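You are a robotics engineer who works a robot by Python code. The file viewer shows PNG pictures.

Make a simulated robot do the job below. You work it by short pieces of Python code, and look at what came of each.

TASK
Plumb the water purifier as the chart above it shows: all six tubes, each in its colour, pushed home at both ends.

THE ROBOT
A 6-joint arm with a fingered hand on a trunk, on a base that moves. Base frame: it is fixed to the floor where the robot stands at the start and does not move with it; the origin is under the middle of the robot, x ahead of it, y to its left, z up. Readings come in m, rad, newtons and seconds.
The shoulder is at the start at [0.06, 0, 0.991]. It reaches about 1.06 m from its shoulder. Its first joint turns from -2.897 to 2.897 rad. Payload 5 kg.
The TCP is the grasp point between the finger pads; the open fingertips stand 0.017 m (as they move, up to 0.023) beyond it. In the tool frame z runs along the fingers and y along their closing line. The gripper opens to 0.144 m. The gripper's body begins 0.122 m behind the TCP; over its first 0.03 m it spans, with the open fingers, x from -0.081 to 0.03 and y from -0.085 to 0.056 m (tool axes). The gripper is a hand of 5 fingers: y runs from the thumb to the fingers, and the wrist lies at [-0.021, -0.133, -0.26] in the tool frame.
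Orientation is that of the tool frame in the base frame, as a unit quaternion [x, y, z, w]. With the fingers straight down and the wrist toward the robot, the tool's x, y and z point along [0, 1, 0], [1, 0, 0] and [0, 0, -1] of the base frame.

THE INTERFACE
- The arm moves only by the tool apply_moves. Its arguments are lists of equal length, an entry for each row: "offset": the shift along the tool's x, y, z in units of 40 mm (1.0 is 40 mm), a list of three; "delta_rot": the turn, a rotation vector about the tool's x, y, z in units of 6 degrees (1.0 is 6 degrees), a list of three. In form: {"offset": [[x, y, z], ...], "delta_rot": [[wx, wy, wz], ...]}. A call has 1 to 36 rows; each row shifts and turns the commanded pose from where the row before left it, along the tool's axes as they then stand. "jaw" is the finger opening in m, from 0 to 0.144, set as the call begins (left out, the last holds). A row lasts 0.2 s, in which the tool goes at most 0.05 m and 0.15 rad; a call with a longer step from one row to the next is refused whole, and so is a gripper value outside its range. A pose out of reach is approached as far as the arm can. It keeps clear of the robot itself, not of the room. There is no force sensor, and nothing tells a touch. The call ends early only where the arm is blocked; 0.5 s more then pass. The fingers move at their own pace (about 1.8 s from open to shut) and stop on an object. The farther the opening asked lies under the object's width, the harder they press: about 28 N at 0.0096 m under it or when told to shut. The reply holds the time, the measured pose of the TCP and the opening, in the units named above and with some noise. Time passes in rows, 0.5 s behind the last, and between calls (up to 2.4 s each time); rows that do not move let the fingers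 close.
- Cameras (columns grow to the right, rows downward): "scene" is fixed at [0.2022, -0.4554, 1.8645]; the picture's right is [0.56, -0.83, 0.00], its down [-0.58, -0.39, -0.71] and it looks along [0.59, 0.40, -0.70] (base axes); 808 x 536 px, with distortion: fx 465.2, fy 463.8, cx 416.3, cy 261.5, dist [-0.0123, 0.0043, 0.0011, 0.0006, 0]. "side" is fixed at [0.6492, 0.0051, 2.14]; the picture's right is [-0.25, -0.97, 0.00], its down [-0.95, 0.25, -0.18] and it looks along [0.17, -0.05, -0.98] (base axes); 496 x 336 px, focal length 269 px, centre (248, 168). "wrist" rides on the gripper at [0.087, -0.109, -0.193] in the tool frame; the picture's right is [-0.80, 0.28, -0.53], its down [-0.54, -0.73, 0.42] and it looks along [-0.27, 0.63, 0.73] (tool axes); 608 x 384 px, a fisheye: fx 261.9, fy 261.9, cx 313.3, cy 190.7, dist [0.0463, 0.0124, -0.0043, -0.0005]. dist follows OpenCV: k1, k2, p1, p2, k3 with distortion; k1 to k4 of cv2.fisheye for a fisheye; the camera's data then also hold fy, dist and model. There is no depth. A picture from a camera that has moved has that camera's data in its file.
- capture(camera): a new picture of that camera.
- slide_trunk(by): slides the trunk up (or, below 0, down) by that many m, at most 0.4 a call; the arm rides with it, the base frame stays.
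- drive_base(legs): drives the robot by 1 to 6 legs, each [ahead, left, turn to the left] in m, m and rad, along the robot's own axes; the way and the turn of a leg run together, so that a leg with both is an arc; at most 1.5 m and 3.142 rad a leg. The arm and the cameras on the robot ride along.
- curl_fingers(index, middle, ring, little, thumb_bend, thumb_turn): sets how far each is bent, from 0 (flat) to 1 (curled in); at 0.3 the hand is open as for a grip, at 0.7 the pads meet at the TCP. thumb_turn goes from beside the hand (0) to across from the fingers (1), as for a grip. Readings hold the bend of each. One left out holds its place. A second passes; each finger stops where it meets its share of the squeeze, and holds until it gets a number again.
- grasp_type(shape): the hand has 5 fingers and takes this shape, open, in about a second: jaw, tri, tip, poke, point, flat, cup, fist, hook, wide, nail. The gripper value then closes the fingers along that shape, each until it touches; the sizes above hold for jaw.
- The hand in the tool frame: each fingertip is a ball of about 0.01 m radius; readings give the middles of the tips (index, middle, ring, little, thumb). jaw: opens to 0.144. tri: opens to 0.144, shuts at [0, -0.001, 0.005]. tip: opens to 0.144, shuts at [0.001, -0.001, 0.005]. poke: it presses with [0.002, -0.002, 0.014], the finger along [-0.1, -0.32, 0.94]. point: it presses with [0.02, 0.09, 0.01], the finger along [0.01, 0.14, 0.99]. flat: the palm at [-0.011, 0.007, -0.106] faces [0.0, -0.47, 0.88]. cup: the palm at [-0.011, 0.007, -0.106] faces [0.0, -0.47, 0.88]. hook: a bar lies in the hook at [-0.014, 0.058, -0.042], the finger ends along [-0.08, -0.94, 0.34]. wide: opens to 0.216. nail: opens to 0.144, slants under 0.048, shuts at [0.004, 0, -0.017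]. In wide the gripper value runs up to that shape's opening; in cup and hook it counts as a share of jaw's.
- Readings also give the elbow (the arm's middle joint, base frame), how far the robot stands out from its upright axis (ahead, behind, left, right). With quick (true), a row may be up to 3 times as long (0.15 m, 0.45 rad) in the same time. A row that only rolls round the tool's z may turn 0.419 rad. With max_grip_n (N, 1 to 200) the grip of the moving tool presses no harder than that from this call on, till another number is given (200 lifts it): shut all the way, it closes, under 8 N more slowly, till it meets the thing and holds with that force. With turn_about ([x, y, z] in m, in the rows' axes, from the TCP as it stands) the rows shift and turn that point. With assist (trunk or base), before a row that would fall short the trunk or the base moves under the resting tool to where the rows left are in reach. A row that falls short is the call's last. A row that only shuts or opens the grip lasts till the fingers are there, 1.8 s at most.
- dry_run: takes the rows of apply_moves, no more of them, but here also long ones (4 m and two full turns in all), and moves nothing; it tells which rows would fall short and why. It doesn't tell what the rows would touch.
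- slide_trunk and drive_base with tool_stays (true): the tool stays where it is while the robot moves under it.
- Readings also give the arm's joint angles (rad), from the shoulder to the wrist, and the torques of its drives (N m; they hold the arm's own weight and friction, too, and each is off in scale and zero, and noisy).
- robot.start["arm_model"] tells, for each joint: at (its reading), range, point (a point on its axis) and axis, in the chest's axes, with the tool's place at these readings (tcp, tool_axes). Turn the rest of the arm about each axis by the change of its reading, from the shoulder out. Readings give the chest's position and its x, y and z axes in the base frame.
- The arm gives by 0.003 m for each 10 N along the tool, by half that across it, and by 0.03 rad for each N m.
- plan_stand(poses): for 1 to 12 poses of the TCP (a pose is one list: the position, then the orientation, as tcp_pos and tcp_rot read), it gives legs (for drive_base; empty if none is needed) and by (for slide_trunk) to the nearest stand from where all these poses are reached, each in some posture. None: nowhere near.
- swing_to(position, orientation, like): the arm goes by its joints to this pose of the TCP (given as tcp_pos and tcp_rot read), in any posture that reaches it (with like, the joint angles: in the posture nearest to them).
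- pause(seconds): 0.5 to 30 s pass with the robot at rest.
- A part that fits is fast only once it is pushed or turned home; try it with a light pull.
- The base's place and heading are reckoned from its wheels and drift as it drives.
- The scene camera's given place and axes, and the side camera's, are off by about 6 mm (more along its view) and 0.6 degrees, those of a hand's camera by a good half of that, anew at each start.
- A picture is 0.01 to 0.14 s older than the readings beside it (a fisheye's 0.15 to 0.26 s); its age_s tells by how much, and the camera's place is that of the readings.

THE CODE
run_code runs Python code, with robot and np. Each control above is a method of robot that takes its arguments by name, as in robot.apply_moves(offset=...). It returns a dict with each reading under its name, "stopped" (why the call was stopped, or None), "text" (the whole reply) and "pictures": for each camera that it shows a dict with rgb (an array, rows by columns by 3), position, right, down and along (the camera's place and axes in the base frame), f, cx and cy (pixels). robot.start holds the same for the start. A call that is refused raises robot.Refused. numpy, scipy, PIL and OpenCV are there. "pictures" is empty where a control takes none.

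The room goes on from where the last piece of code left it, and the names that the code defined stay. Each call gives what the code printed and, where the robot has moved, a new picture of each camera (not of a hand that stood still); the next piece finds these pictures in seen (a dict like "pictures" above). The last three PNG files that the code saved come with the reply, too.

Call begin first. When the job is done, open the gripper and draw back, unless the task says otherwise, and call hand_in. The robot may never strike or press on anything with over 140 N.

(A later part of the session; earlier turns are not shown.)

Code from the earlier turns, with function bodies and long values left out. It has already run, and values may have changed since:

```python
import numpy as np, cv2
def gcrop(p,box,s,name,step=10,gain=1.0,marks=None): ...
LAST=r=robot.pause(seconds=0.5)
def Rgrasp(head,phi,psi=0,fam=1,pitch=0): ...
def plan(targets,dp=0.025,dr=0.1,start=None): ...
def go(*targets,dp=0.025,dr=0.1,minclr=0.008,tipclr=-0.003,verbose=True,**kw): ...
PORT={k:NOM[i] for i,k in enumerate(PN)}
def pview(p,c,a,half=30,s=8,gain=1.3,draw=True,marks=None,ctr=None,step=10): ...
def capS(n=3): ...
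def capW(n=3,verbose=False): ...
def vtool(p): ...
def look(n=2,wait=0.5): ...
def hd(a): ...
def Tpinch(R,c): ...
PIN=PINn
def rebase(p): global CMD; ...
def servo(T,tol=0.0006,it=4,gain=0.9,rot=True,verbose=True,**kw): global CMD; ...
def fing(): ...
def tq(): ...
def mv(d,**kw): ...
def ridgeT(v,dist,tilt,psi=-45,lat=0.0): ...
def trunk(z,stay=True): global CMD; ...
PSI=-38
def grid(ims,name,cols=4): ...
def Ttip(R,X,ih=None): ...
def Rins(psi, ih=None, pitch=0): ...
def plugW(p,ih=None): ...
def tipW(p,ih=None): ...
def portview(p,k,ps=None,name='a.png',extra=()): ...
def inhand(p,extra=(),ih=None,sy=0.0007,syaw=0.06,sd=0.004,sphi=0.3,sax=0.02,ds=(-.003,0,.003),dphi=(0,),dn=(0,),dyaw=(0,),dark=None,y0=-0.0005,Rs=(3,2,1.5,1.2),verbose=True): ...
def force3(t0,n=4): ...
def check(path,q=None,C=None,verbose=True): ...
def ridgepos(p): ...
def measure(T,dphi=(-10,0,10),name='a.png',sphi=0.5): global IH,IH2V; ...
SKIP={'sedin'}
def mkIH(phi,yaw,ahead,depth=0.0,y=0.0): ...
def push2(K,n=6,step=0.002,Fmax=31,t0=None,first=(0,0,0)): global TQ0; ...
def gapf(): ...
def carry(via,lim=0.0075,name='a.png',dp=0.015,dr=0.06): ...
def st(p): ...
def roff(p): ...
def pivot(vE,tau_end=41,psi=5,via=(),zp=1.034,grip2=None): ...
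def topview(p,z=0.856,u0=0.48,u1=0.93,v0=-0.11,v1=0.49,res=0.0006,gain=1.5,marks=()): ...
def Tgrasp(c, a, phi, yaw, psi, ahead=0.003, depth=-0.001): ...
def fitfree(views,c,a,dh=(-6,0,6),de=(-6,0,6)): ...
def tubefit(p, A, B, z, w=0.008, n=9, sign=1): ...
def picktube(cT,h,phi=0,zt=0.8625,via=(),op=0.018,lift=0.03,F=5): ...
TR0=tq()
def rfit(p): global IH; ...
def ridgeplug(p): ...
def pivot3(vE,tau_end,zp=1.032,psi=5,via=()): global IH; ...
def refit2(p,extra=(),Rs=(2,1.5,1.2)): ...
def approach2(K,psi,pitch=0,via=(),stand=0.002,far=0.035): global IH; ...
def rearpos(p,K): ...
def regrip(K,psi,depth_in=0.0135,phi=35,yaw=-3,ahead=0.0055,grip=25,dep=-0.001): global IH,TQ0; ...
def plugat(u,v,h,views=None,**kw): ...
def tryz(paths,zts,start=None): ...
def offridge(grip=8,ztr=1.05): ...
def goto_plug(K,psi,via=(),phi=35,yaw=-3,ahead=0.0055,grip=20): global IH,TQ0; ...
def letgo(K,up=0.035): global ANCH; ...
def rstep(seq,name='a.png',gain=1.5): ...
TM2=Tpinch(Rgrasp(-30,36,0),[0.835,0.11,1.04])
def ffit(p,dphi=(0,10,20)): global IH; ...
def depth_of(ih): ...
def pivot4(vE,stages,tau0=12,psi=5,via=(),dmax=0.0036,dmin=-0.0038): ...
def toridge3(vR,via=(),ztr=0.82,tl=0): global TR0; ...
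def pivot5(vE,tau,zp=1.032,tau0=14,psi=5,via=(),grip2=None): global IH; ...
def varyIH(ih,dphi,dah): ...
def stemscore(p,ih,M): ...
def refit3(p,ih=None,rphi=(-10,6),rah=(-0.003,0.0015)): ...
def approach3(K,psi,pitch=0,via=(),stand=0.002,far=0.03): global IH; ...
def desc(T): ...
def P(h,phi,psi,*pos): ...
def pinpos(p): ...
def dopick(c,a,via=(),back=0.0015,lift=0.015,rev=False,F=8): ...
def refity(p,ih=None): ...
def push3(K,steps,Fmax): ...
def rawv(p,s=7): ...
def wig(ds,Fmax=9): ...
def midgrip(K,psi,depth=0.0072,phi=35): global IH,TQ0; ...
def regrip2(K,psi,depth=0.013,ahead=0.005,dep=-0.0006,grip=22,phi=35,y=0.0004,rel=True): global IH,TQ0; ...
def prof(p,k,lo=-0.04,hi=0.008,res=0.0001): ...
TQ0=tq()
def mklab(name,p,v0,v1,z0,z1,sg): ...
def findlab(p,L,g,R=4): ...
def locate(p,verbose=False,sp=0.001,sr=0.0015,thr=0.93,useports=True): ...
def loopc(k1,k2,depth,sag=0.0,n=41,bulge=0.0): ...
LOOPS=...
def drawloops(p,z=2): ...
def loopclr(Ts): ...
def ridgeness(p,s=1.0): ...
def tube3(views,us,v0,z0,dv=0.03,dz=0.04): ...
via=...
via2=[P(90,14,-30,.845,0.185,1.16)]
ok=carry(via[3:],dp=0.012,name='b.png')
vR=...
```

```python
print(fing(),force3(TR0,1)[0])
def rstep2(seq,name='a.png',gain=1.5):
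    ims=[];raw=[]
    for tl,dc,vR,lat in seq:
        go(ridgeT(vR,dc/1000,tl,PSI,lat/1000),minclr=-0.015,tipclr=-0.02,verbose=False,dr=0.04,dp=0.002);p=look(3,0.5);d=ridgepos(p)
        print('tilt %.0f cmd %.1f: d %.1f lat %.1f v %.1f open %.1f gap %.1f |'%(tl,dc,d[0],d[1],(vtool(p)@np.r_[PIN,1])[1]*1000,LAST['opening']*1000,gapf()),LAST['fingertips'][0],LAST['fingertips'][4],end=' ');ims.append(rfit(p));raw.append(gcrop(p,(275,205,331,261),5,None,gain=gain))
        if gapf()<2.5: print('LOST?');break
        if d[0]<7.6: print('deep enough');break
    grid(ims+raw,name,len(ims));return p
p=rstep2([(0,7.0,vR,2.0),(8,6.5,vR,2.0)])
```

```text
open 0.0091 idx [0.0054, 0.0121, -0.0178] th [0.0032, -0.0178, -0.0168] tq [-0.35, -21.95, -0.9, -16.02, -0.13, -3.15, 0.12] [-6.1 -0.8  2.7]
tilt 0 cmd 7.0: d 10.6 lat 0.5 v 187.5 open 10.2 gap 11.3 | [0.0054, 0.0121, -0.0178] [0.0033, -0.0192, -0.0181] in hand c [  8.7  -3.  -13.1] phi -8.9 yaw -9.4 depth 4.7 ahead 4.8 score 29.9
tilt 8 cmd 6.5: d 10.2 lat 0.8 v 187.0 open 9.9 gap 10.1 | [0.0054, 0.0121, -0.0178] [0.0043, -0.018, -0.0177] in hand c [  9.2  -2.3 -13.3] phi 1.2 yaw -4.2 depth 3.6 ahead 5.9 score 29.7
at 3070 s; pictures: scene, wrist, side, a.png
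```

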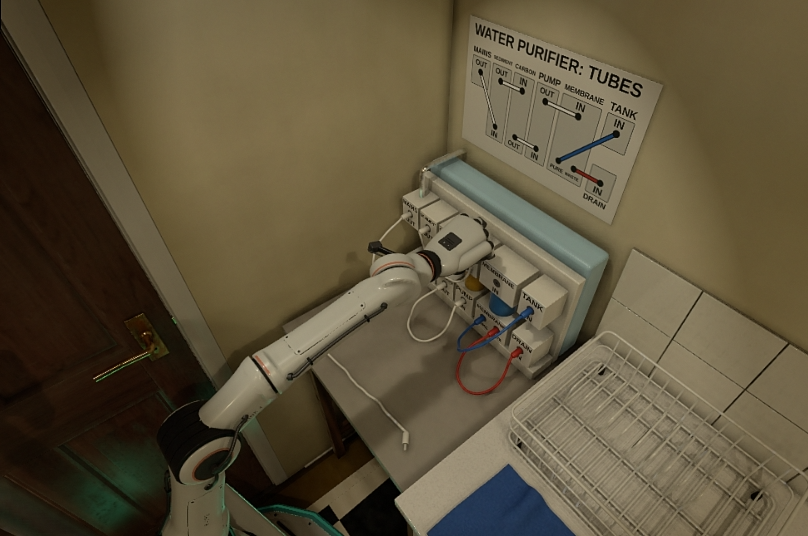

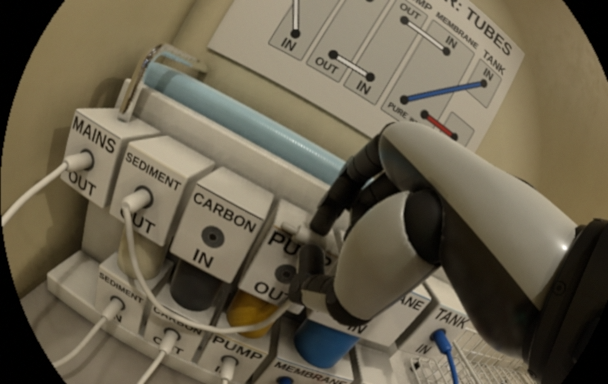

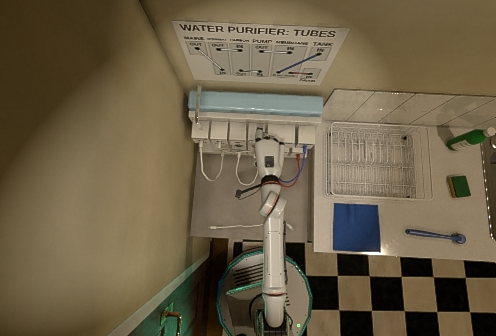

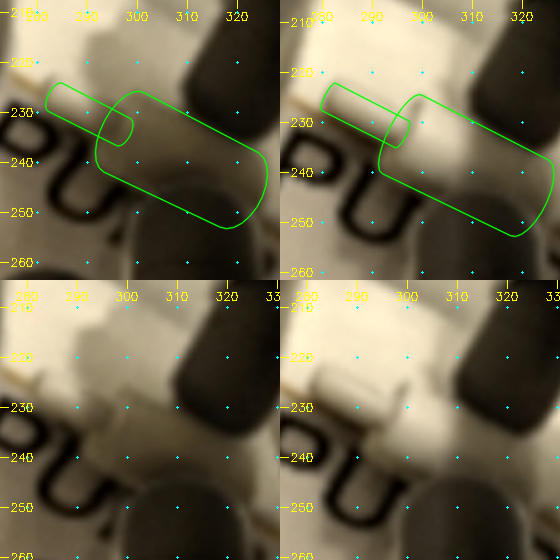

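```python
print(force3(TR0,1)[0]);p=rstep2([(4,10,vR,1.0),(4,14,vR,2.0)],name='b.png');print(force3(TR0,1)[0]);TR0=tq()
```

```text
[-9.6 -1.7  1.2]
tilt 4 cmd 10.0: d 11.8 lat 1.0 v 187.3 open 9.1 gap 10.9 | [0.0058, 0.0129, -0.0159] [0.0043, -0.018, -0.0177] in hand c [  9.5  -1.8 -13.7] phi -1.1 yaw -1.1 depth 3.4 ahead 6.0 score 33.1
tilt 4 cmd 14.0: d 14.8 lat 1.8 v 186.3 open 8.2 gap 10.6 | [0.0042, 0.0139, -0.0166] [0.0029, -0.0167, -0.0177] in hand c [  8.1  -0.6 -11.2] phi 2.8 yaw -0.9 depth 5.6 ahead 4.8 score 31.0
[ 0.  -0.8 -0.3]
at 3073 s; pictures: scene, wrist, side, b.png
```

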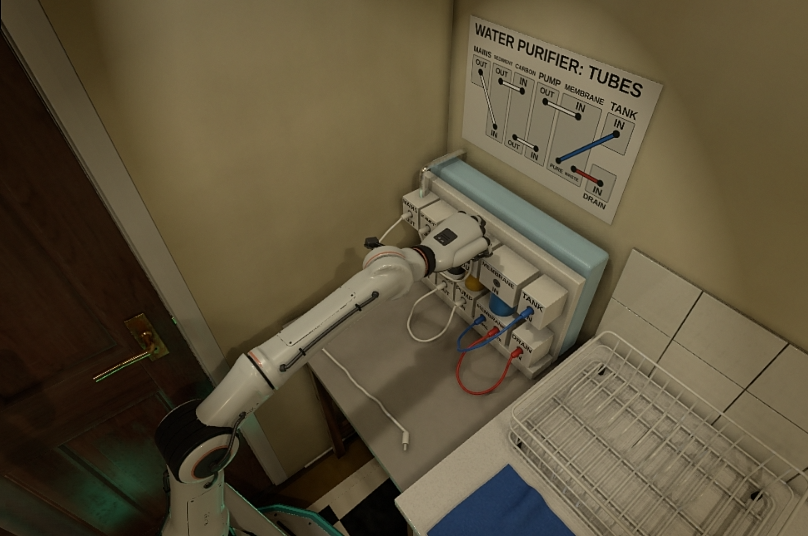

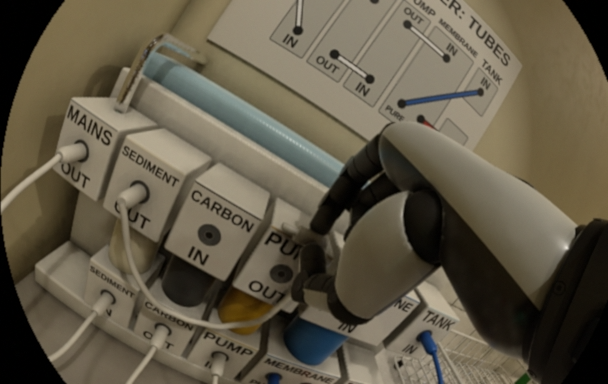

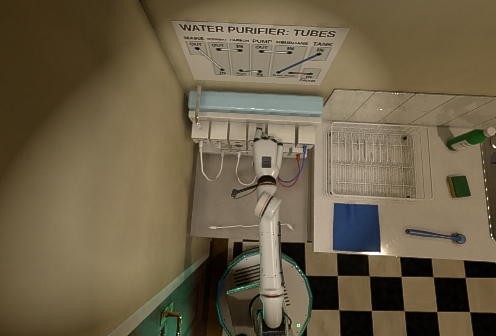

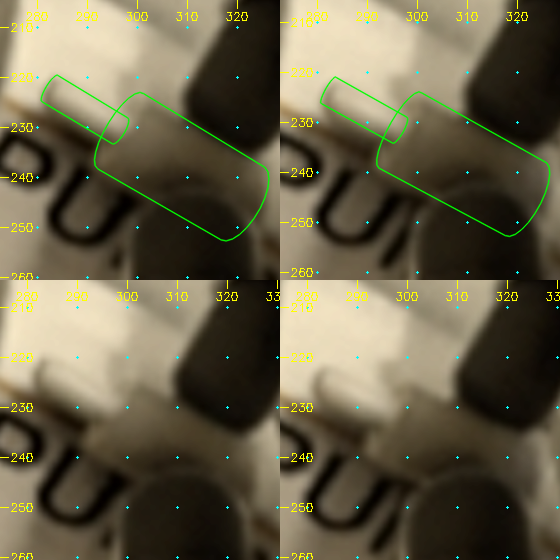

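```python
p=rstep2([(0,12,vR,1.2),(0,9.5,vR,1.2),(0,7.6,vR,1.0)]);print(force3(TR0,1)[0])
```

```text
tilt 0 cmd 12.0: d 12.6 lat 0.2 v 187.9 open 8.3 gap 10.6 | [0.0042, 0.0139, -0.0166] [0.0029, -0.0167, -0.0177] in hand c [  7.9  -0.8 -11.6] phi 3.7 yaw -2.8 depth 5.1 ahead 4.7 score 32.6
tilt 0 cmd 9.5: d 11.7 lat 0.2 v 187.5 open 9.0 gap 9.3 | [0.0044, 0.0127, -0.0166] [0.003, -0.0166, -0.0169] in hand c [  8.3  -1.6 -12.7] phi 1.7 yaw -3.8 depth 4.1 ahead 5.0 score 32.6
tilt 0 cmd 7.6: d 10.8 lat -0.5 v 187.2 open 9.6 gap 9.7 | [0.0053, 0.0131, -0.0175] [0.003, -0.0166, -0.0169] in hand c [  8.2  -1.2 -12.5] phi 1.6 yaw -6.7 depth 4.3 ahead 4.9 score 28.9
[-5.7  2.3  3.3]
at 3077 s; pictures: scene, wrist, side, a.png
```

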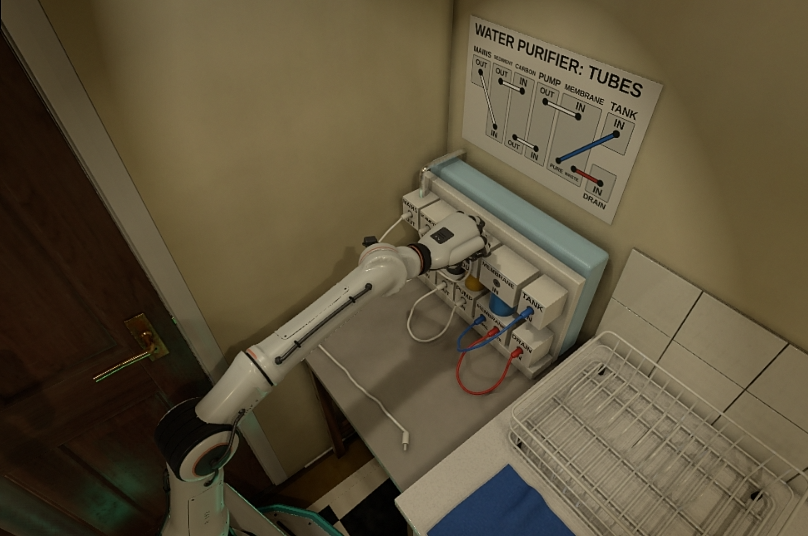

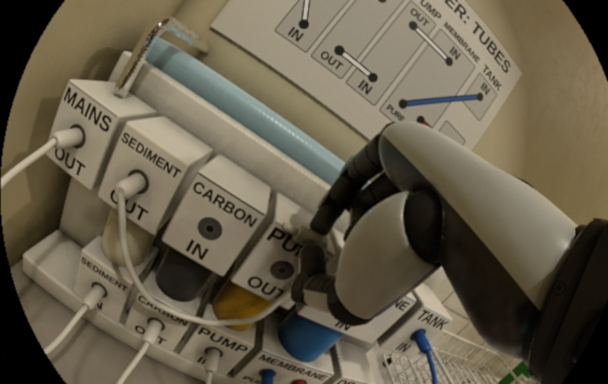

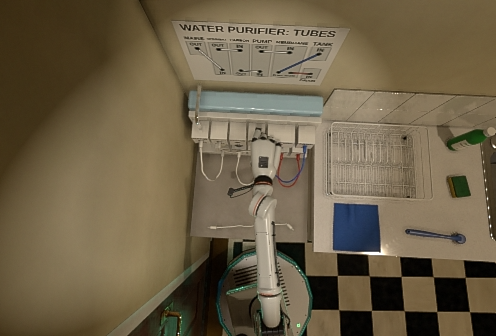

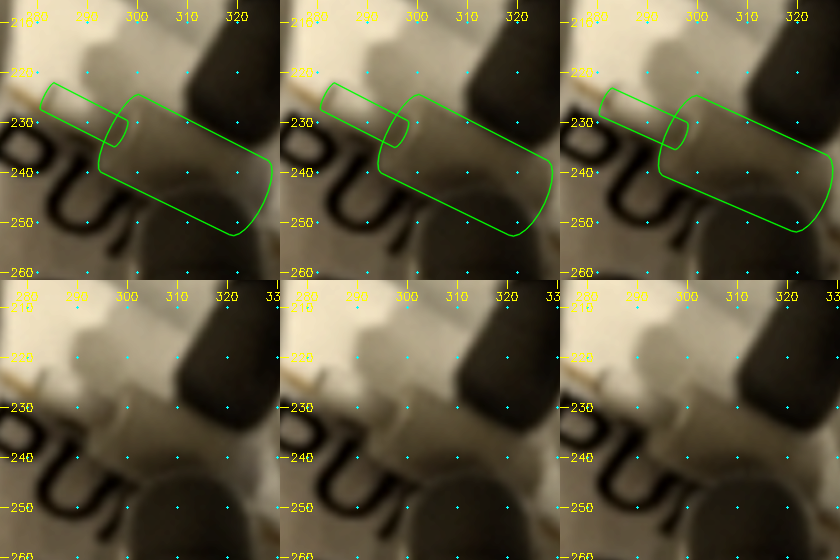

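```python
p=rstep2([(8,7,vR,0.6),(15,6.4,vR,0.3),(17,5.2,vR,0.0)]);print(force3(TR0,1)[0])
```

```text
tilt 8 cmd 7.0: d 8.8 lat -2.1 v 187.1 open 9.5 gap 11.0 | [0.0053, 0.0131, -0.0175] [0.0029, -0.0179, -0.0172] in hand c [  7.9  -1.6 -13.5] phi 0.3 yaw -8.9 depth 3.4 ahead 4.5 score 28.9
tilt 15 cmd 6.4: d 8.4 lat -1.1 v 187.5 open 10.5 gap 11.0 | [0.0053, 0.0131, -0.0175] [0.0044, -0.0179, -0.0179] in hand c [  8.5  -1.8 -14.9] phi 9.9 yaw -1.3 depth 1.2 ahead 5.3 score 27.0
tilt 17 cmd 5.2: d 7.5 lat -0.9 v 188.0 open 10.1 gap 9.4 | [0.0053, 0.0131, -0.0175] [0.0039, -0.0163, -0.0185] in hand c [  9.1  -0.8 -16.5] phi 17.2 yaw -0.5 depth -1.2 ahead 5.5 score 33.6
deep enough
[ 2.8 -1.4  3.5]
at 3082 s; pictures: scene, wrist, side, a.png
```

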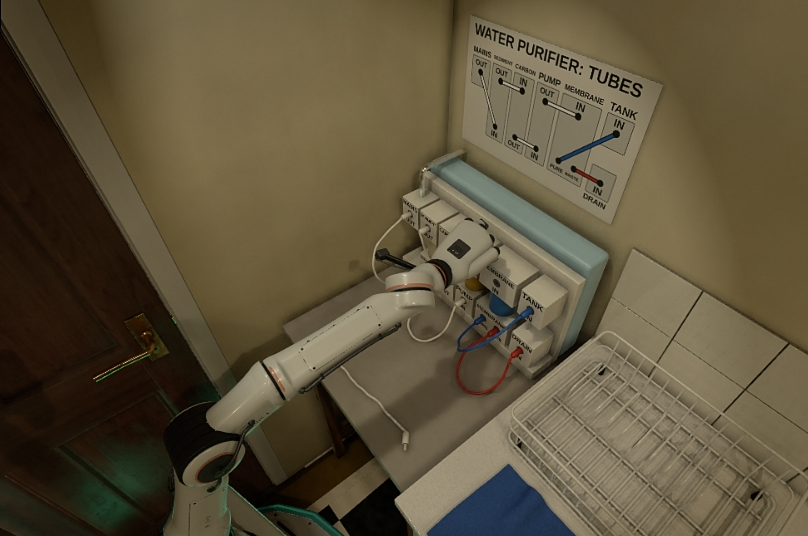

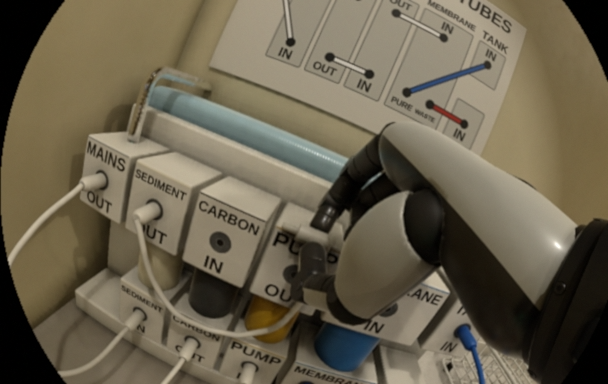

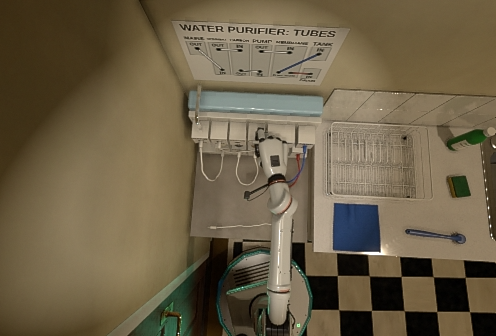

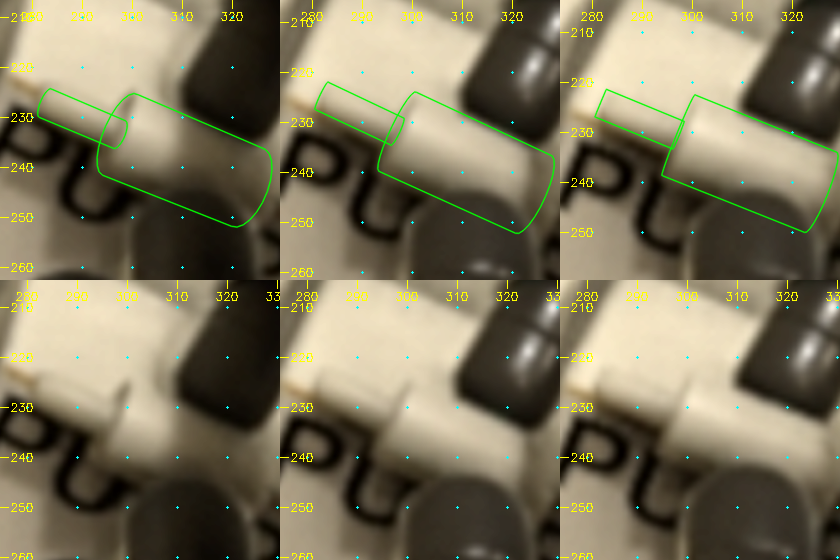

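```python
IH=mkIH(15,-2,0.005,0.0,-0.0004);offridge();ok=carry([P(75,25,-22,.845,.195,1.15)]);trunk(0.95)
ok=carry([P(40,30,-5,.80,.18,1.11),P(0,34,0,.80,.14,1.075)],name='c.png')
if ok:
    IH=mkIH(14,-2,0.005,0.0003,-0.0003);p=measure(TM2,dphi=(-6,0,6))
```

```text
open 0.0069 idx [0.0054, 0.0126, -0.0157] th [0.0035, -0.0167, -0.0185] tq [-0.92, -24.55, -1.58, -17.89, 1.0, -2.4, 0.02] 9.3
in hand c [  9.8  -1.3 -16.2] phi 23.6 yaw -0.7 depth -1.8 ahead 6.1 score 33.5
open 0.0069 gap 9.3 [0.853 0.197 1.135]
trunk 0.948 [0.853 0.195 1.134] [0.241, 0.052, 0.0, 1.623, 0.051, 0.419, 0.171]
open 0.0071 gap 10.5 [0.805 0.182 1.094]
open 0.0071 gap 10.5 [0.807 0.14  1.059]
open 0.0071 idx [0.0051, 0.0138, -0.0157] th [0.0035, -0.0167, -0.0185] tq [-0.66, -31.05, -1.13, -13.96, -2.87, -1.31, -0.03] ports 5
in hand c [  8.7  -0.8 -15.9] phi 13.2 yaw -1.3 depth -0.2 ahead 5.3 score 77.5
at 3099 s; pictures: scene, wrist, side, b.png, c.png, a.png
```

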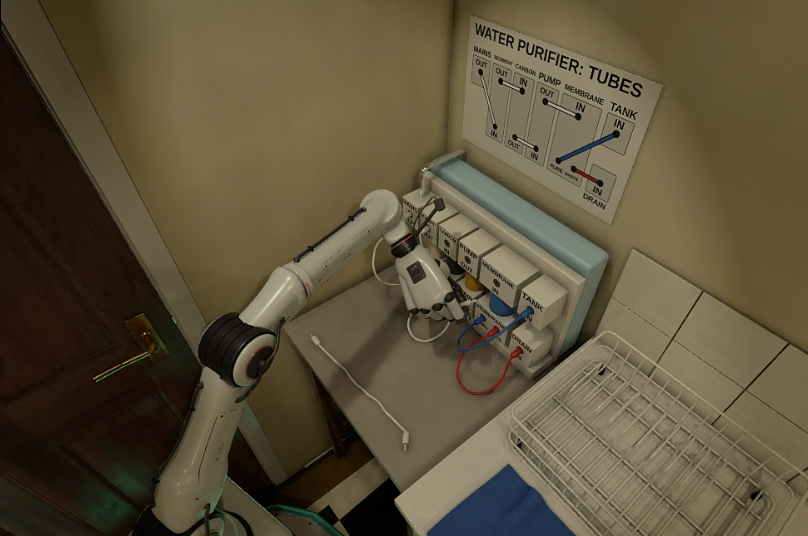

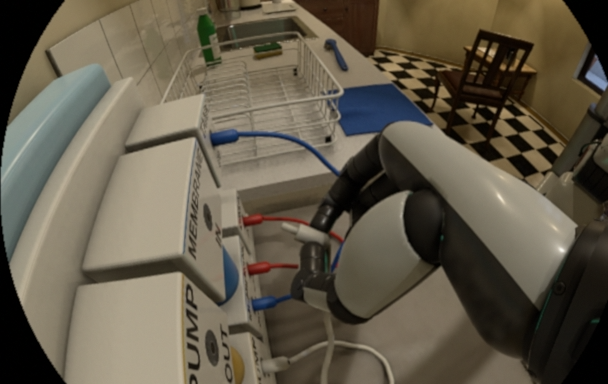

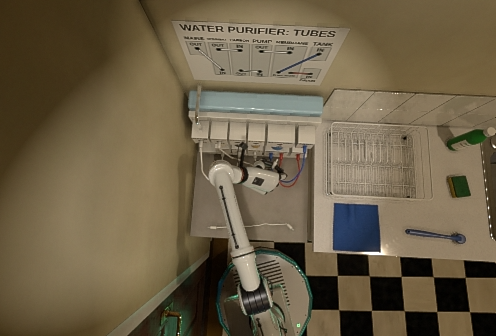

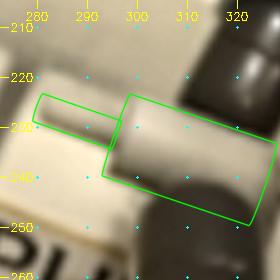

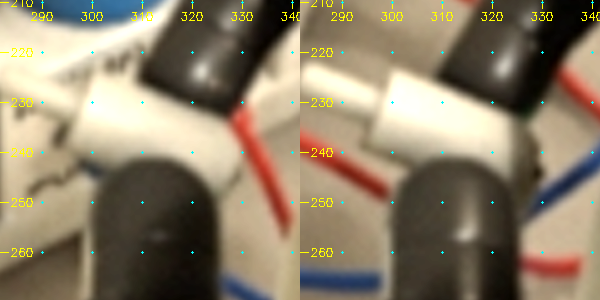

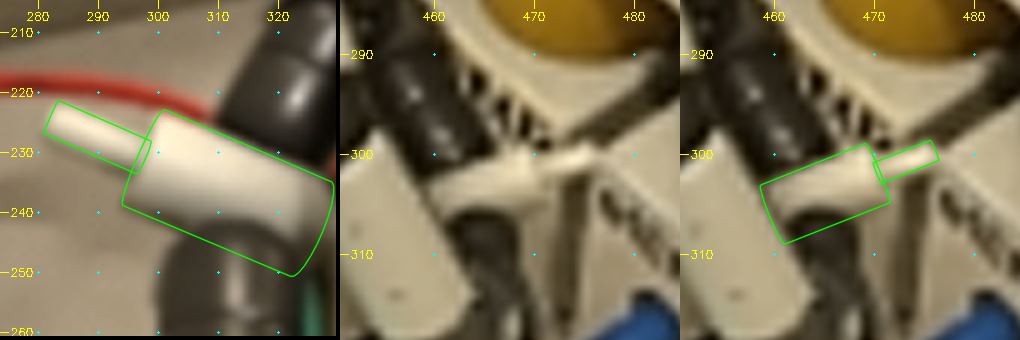

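```python
trunk(1.07);pivot5(0.125,41,via=[Tpinch(Rgrasp(-10,20,3),[0.845,0.12,1.03])],grip2=10);p=measure(TM2,dphi=(-6,0,6))
```

```text
trunk 1.0712 [0.84  0.108 1.023] [-0.033, 0.661, 0.0, 1.26, -1.408, 1.803, 2.278]
servo 1 left mm [-0.3 -0.1 -0.5] deg [-0.05  0.19  0.42] ports 4
pinch [0.89   0.1252 1.0314] open 6.6 gap 10.2
open 0.0069 idx [0.0051, 0.0141, -0.0155] th [0.0036, -0.0153, -0.0175] tq [-0.61, -31.67, -0.74, -13.88, -2.68, -0.54, -0.01] ports 5
in hand c [  7.8  -0.9 -14.5] phi 31.1 yaw -1.2 depth -0.0 ahead 5.0 score 73.1
at 3118 s; pictures: scene, wrist, side, b.png, a.png
```

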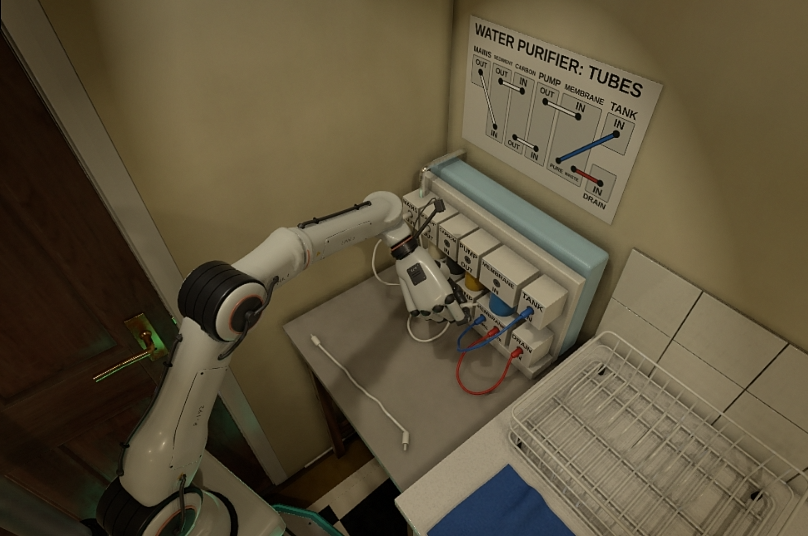

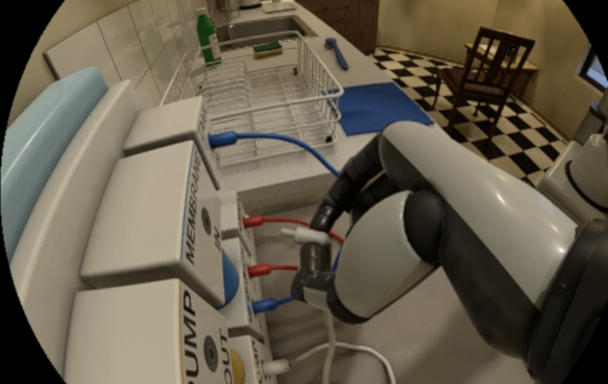

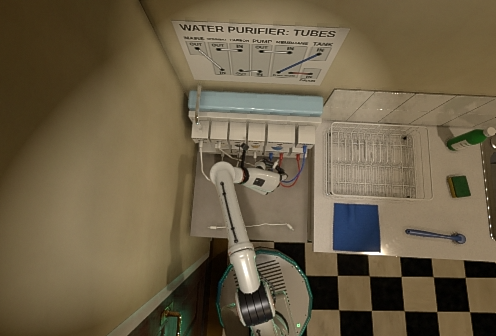

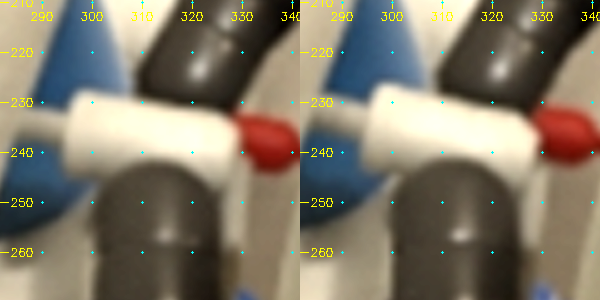

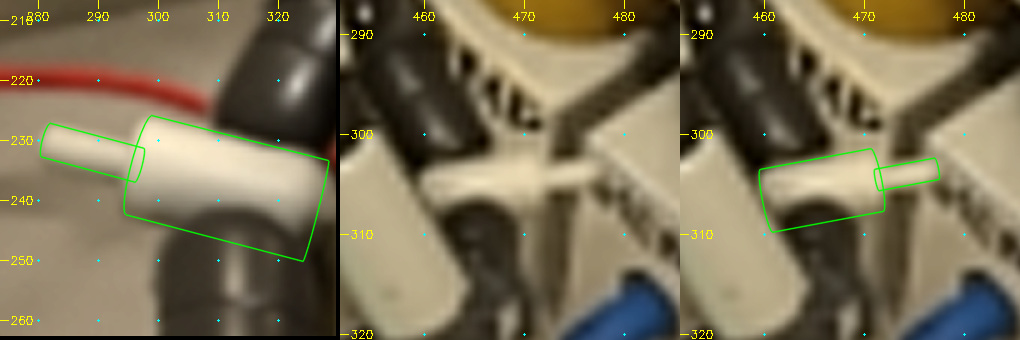

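```python
K='carbin'
def plugpts(k): return PORT[k]+np.outer(np.linspace(0,-0.03,7),[1,0,0])
LOOPS['sedplug']=plugpts('sedout')
for psi in (10,15,20):
    R=Rins(psi,pitch=2);Ts=[P(-10,33,8,0.84,0.19,1.075),Ttip(R,PORT[K]-[0.03,0,0]),Ttip(R,PORT[K]+[0.016,0,0])]
    print(psi,loopclr(plan(Ts)));tryz(Ts,(1.07,))
def approach4(K,psi,pitch=0,via=(),stand=0.002,far=0.03):
    R=Rins(psi,pitch=pitch);T=Ttip(R,PORT[K]-[far,0,0]);check(plan(list(via)+[T,Ttip(R,PORT[K]+[0.010,0,0])]))
    go(*via,T,dp=0.018,dr=0.07,verbose=False,minclr=0.005);p=look(2);rebase(p);refit3(p);refity(p);im=pview(p,*plugW(p),36,7,gain=1.5)
    T=Ttip(R,PORT[K]-[0.010,0,0]);go(T,dp=0.008,dr=0.04,verbose=False,minclr=0.002);p=servo(T,minclr=0.002,it=2)
    T=Ttip(R,PORT[K]-[stand,0,0]);go(T,dp=0.004,verbose=False,minclr=0.002);p=servo(T,minclr=0.002,it=3,tol=0.0005)
    p=capW(4,True);print('tip-port',np.round((tipW(p)-PORT[K])*1000,1),'pitch %.1f'%np.degrees(np.arcsin(plugW(p)[1][2])),fing());refity(p)
    portview(p,K,capS(8));grid([im],'b.png');return p
psi=16;p=approach4(K,psi,pitch=2,via=[P(-10,33,8,0.84,0.19,1.075)])
```

```text
10 {'blue': (0.059, 'iPIP'), 'red': (0.123, 'itip'), 'cp': (0.119, 'tIP'), 'ms': (0.084, 'tIP'), 'sedplug': (0.014, 'tIP')}
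1.07 slide err 0.0000 {'err': 0.0, 'margin': 0.72, 'maxdq': 0.06, 'minq6': 1.42, 'q': array([-0.12,  0.66,  1.1 , -1.13,  1.46,  2.03]), 'tips': (0.0061, 'itip', 'pur', 16), 'body': (0.0083, 'iDIP', 'pur', 16)}
15 {'blue': (0.059, 'iPIP'), 'red': (0.123, 'itip'), 'cp': (0.119, 'tIP'), 'ms': (0.087, 'tIP'), 'sedplug': (0.017, 'tIP')}
1.07 slide err 0.0000 {'err': 0.0, 'margin': 0.72, 'maxdq': 0.06, 'minq6': 1.34, 'q': array([-0.1 ,  0.63,  1.13, -1.03,  1.4 ,  2.04]), 'tips': (0.006, 'itip', 'pur', 16), 'body': (0.0082, 'iDIP', 'pur', 16)}
20 {'blue': (0.059, 'iPIP'), 'red': (0.123, 'itip'), 'cp': (0.119, 'tIP'), 'ms': (0.09, 'tIP'), 'sedplug': (0.021, 'tIP')}
1.07 slide err 0.0000 {'err': 0.0, 'margin': 0.72, 'maxdq': 0.06, 'minq6': 1.27, 'q': array([-0.07,  0.6 ,  1.16, -0.93,  1.33,  2.04]), 'tips': (0.0059, 'itip', 'pur', 16), 'body': (0.008, 'iDIP', 'pur', 16)}
{'err': np.float64(0.0), 'margin': np.float64(0.73), 'maxdq': np.float64(0.09), 'minq6': np.float64(1.33), 'q': array([-0.09,  0.61,  1.17, -1.01,  1.37,  2.06]), 'tips': (0.012, 'itip', 'pur', 9), 'body': (0.0141, 'iDIP', 'pur', 9)}
tether 0.22
stem fit dphi 0.0 dahead 0.3 score 147
score 150 dy 0.9 dyaw -2 dah -0.0
servo 2 left mm [-0.3  0.3  0.4] deg [0.22 0.34 0.44] ports 6
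servo 3 left mm [-0.   0.2 -0.6] deg [0.21 0.39 0.24] ports 3
locate [('pumpout', 0.95), ('CARB', 0.93), ('PUMP', 0.9)] corr mm [ 0.7 -0.2 -0.3] deg [0.02 0.03 0.01] res [0.8 0.6 0.7]
tip-port [-2.1 -0.3  0.8] pitch 2.4 open 0.0070 idx [0.0053, 0.0127, -0.0159] th [0.0036, -0.0165, -0.0182] tq [-0.93, -31.07, -1.17, -15.93, -2.02, -1.11, 0.0]
score 136 dy 1.5 dyaw -2 dah -0.0
at 3130 s; pictures: scene, wrist, side, a.png, b.png
```

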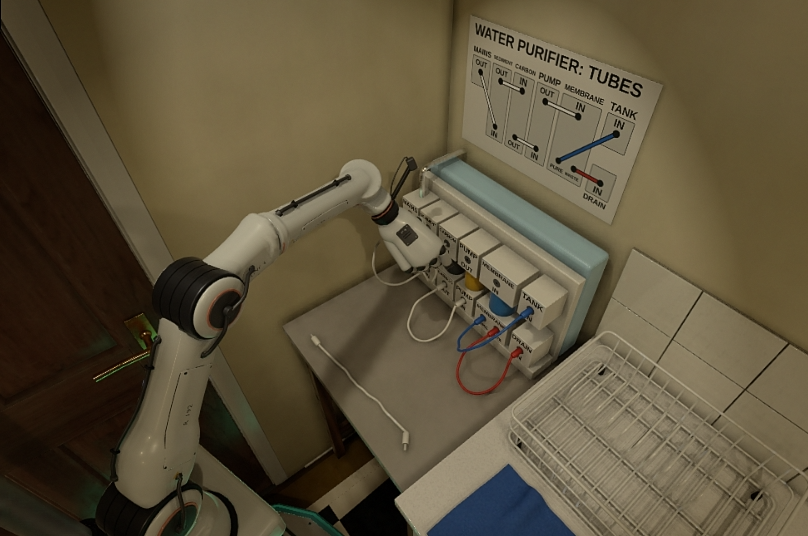

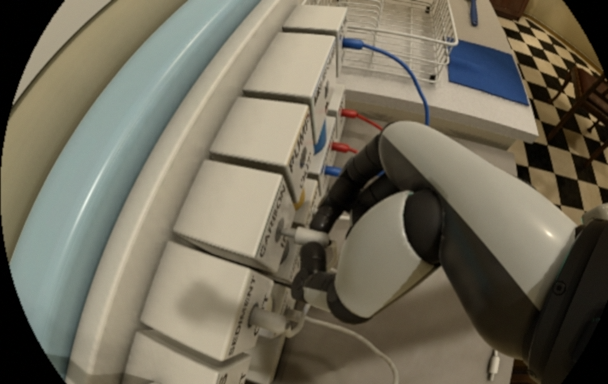

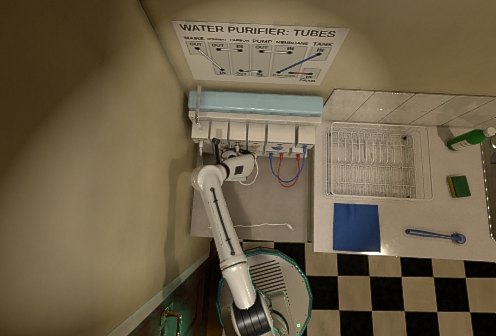

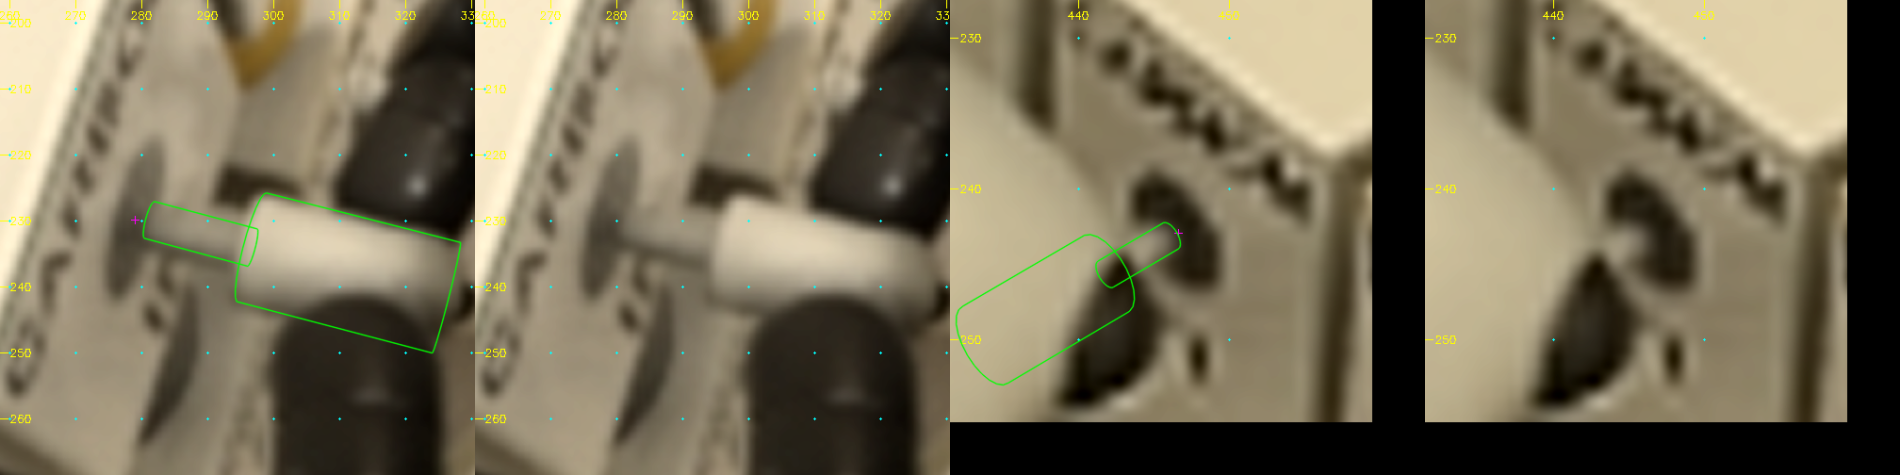

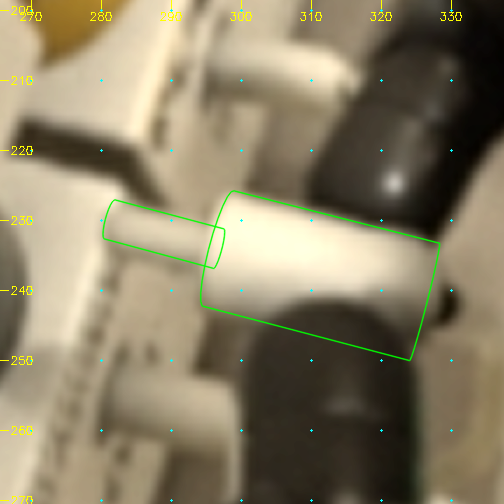

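```python
rebase(p);SKIP.add(K);p=push2(K,n=8,step=0.0014,Fmax=3.8,first=(0,0.0002,-0.0001));print(force3(TQ0,2)[0])
```

```text
0 [-0.8 -0.9 -0.2] F -0.1 open 0.007 x 0.0053 0.0036
1 [ 0.4 -1.4 -0.1] F 0.5 open 0.007 x 0.0053 0.0036
2 [ 1.9 -1.1  0.2] F 0.4 open 0.007 x 0.005 0.0033
3 [ 3.5 -0.8  1.2] F 1.5 open 0.0071 x 0.005 0.0033
4 [ 4.9 -0.8  1.4] F 1.5 open 0.007 x 0.005 0.0033
5 [ 5.9 -1.4  0.5] F 1.6 open 0.0059 x 0.0047 0.0031
6 [ 6.  -0.6  0.4] F 2.9 open 0.0058 x 0.0047 0.0036
7 [ 6.9 -0.7 -1.1] F 7.4 open 0.0057 x 0.0048 0.0036
[-7.7  0.1  0.8]
at 3147 s; pictures: scene, wrist, side, a.png
```

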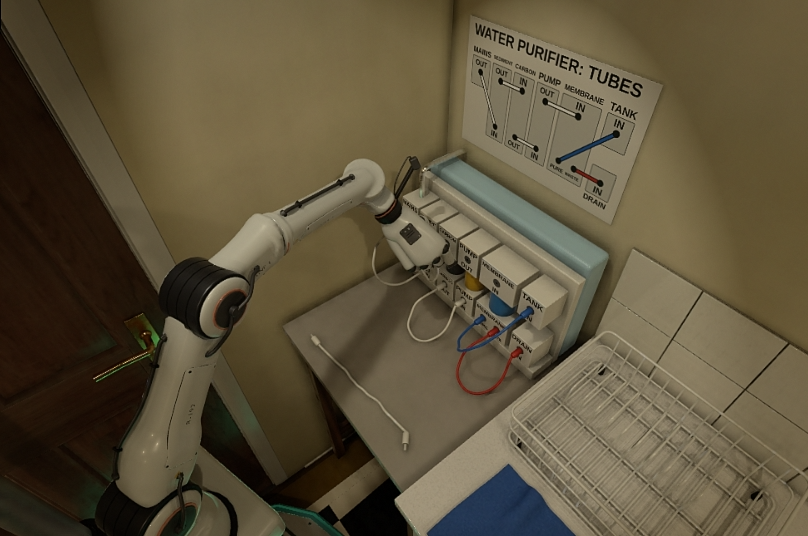

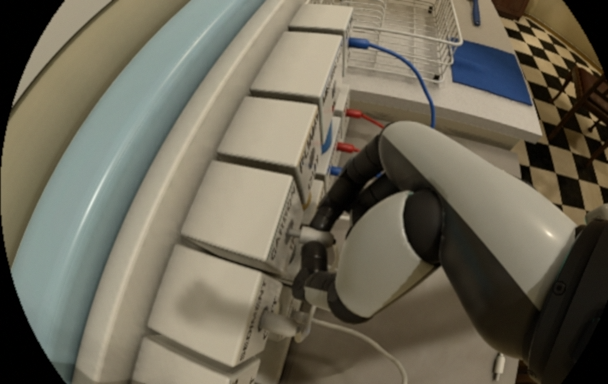

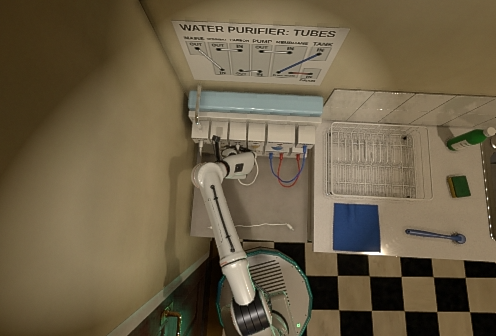

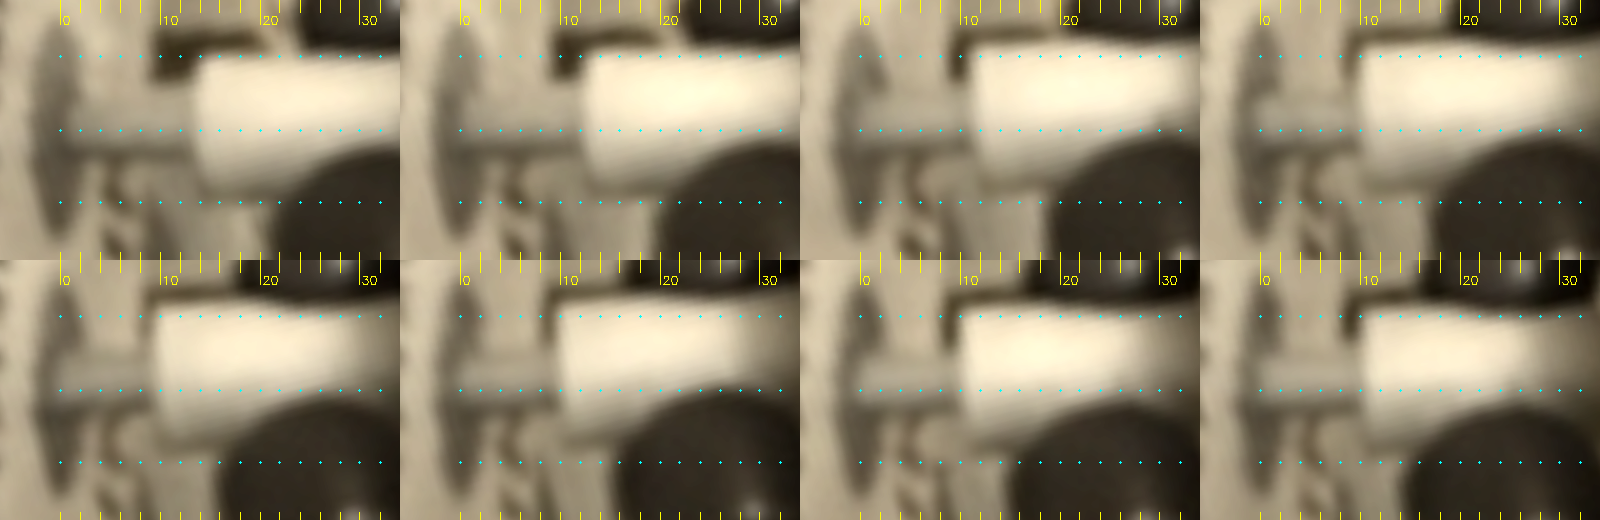

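```python
mv([-0.0012,0,0],dp=0.002,minclr=-0.03,tipclr=-0.03);p=look(4);print(force3(TQ0,2)[0],fing(),gapf(),pinpos(p),p['nports']);ps=capS(10)
portview(p,K,ps)
for f in (-12,-6,0,6,12):
    ih,c1,a1=inhand(p,ih=varyIH(IH,f,-0.002),dphi=(0,),ds=(-.002,0,.002),dn=(-.002,0,.002),sphi=.05,syaw=.2,sy=.001,Rs=(1.5,1.2,1.0));print('  tip',np.round((c1+a1*0.0269-PORT[K])*1000,1),np.round(np.degrees(np.arcsin(a1[1:])),1))
```

```text
[-4.4  1.2 -0. ] open 0.0061 idx [0.0048, 0.0124, -0.017] th [0.0036, -0.016, -0.0175] tq [1.04, -31.61, -1.4, -16.75, -2.69, -1.82, 0.03] 8.400000000000002 [-25.5  -1.   -2.1] 1
in hand c [  6.9   0.4 -13.9] phi 17.8 yaw -6.9 depth 1.9 ahead 4.0 score 29.0
  tip [ 4.8 -1.   4.6] [ 1.6 16.6]
in hand c [  7.2  -0.2 -14.6] phi 29.7 yaw -0.1 depth 0.2 ahead 4.4 score 28.9
  tip [ 5.8 -2.3 -0.5] [-1.8  3.5]
in hand c [  7.5  -0.4 -15. ] phi 31.9 yaw 1.5 depth -0.4 ahead 4.4 score 30.8
  tip [ 5.8 -2.6 -1.3] [-2.8  0.8]
in hand c [  5.8  -1.3 -18.5] phi 38.9 yaw 4.2 depth -2.6 ahead 0.8 score 29.9
  tip [ 2.3 -2.5 -2.6] [-3.4 -6.6]
in hand c [  6.2  -2.  -19.5] phi 42.2 yaw 0.5 depth -3.6 ahead 0.3 score 24.7
  tip [ 2.  -0.1 -2.4] [ 1.  -8.7]
at 3149 s; pictures: scene, wrist, side, a.png
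```

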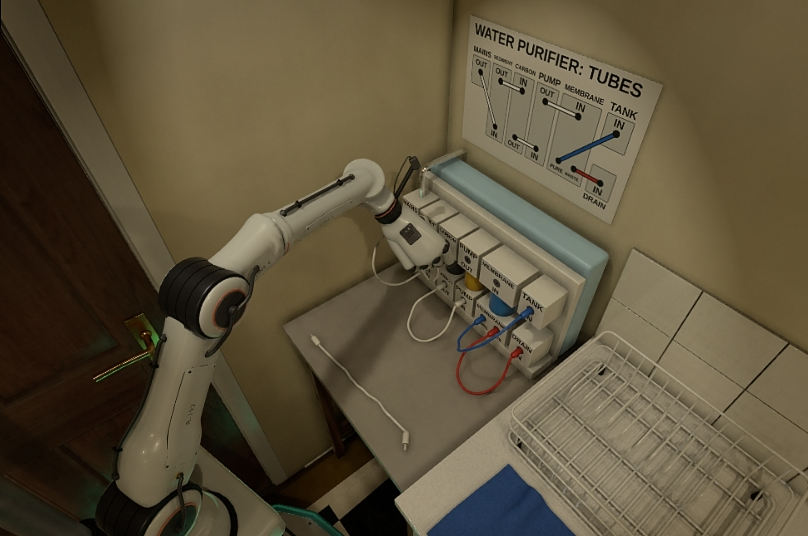

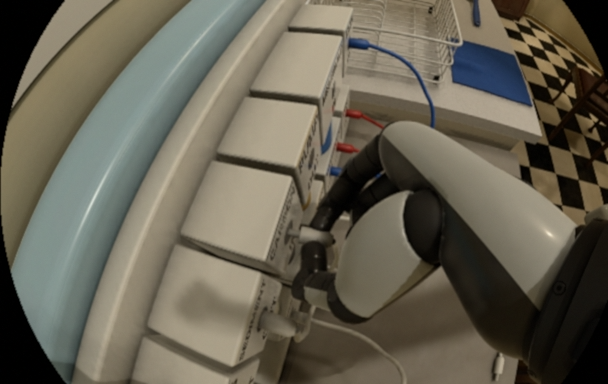

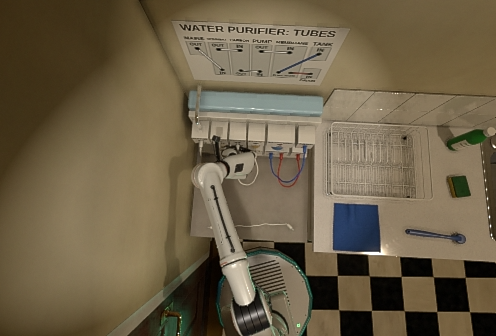

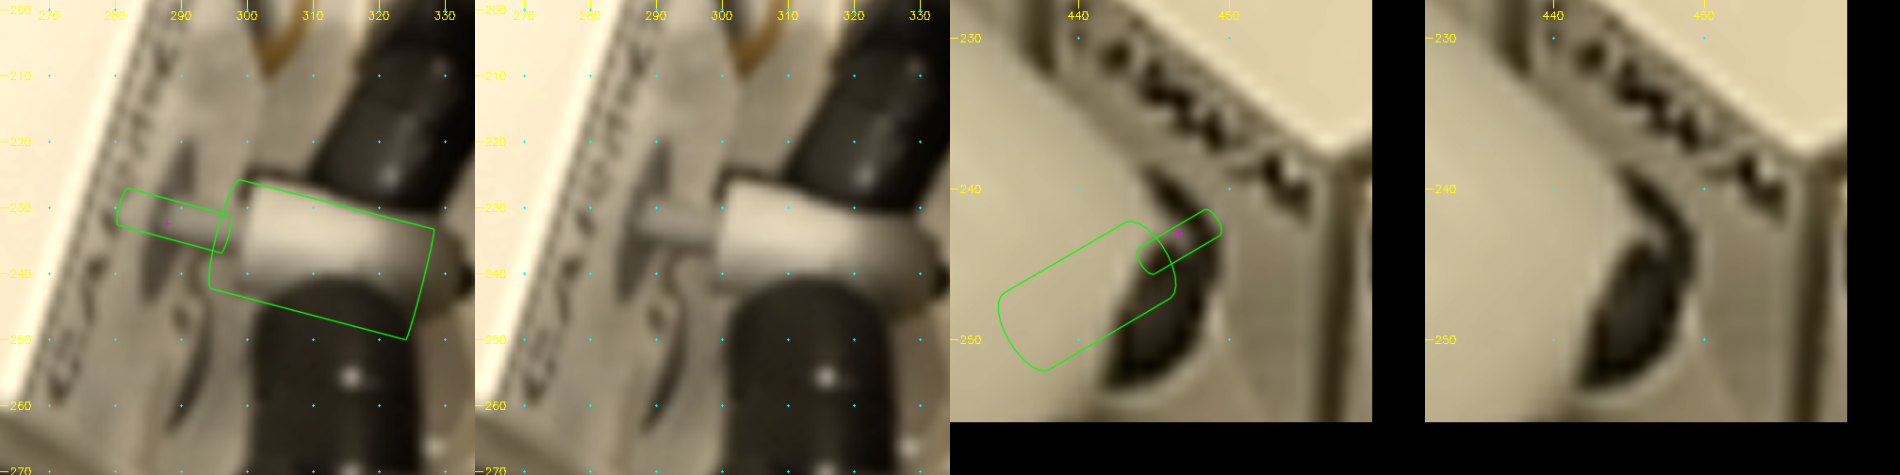

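```python
p=wig([(-0.6,0.4,0.8),(0,0.4,0.8),(0,0.2,0.8),(0.6,0,0.5)],Fmax=7)
```

```text
(-0.6, 0.4, 0.8) [-25.7  -0.8  -1.6] [-2.1  0.7 -0.9] 0.0063
(0, 0.4, 0.8) [-25.7  -0.8  -1.6] [-2.9  0.8  0.2] 0.0063
(0, 0.2, 0.8) [-25.7  -1.4  -0.5] [-2.8  1.  -0.9] 0.0062
(0.6, 0, 0.5) [-25.4  -1.    0.8] [-4.4  0.2 -1.1] 0.0062
at 3155 s; pictures: scene, wrist, side, a.png
```

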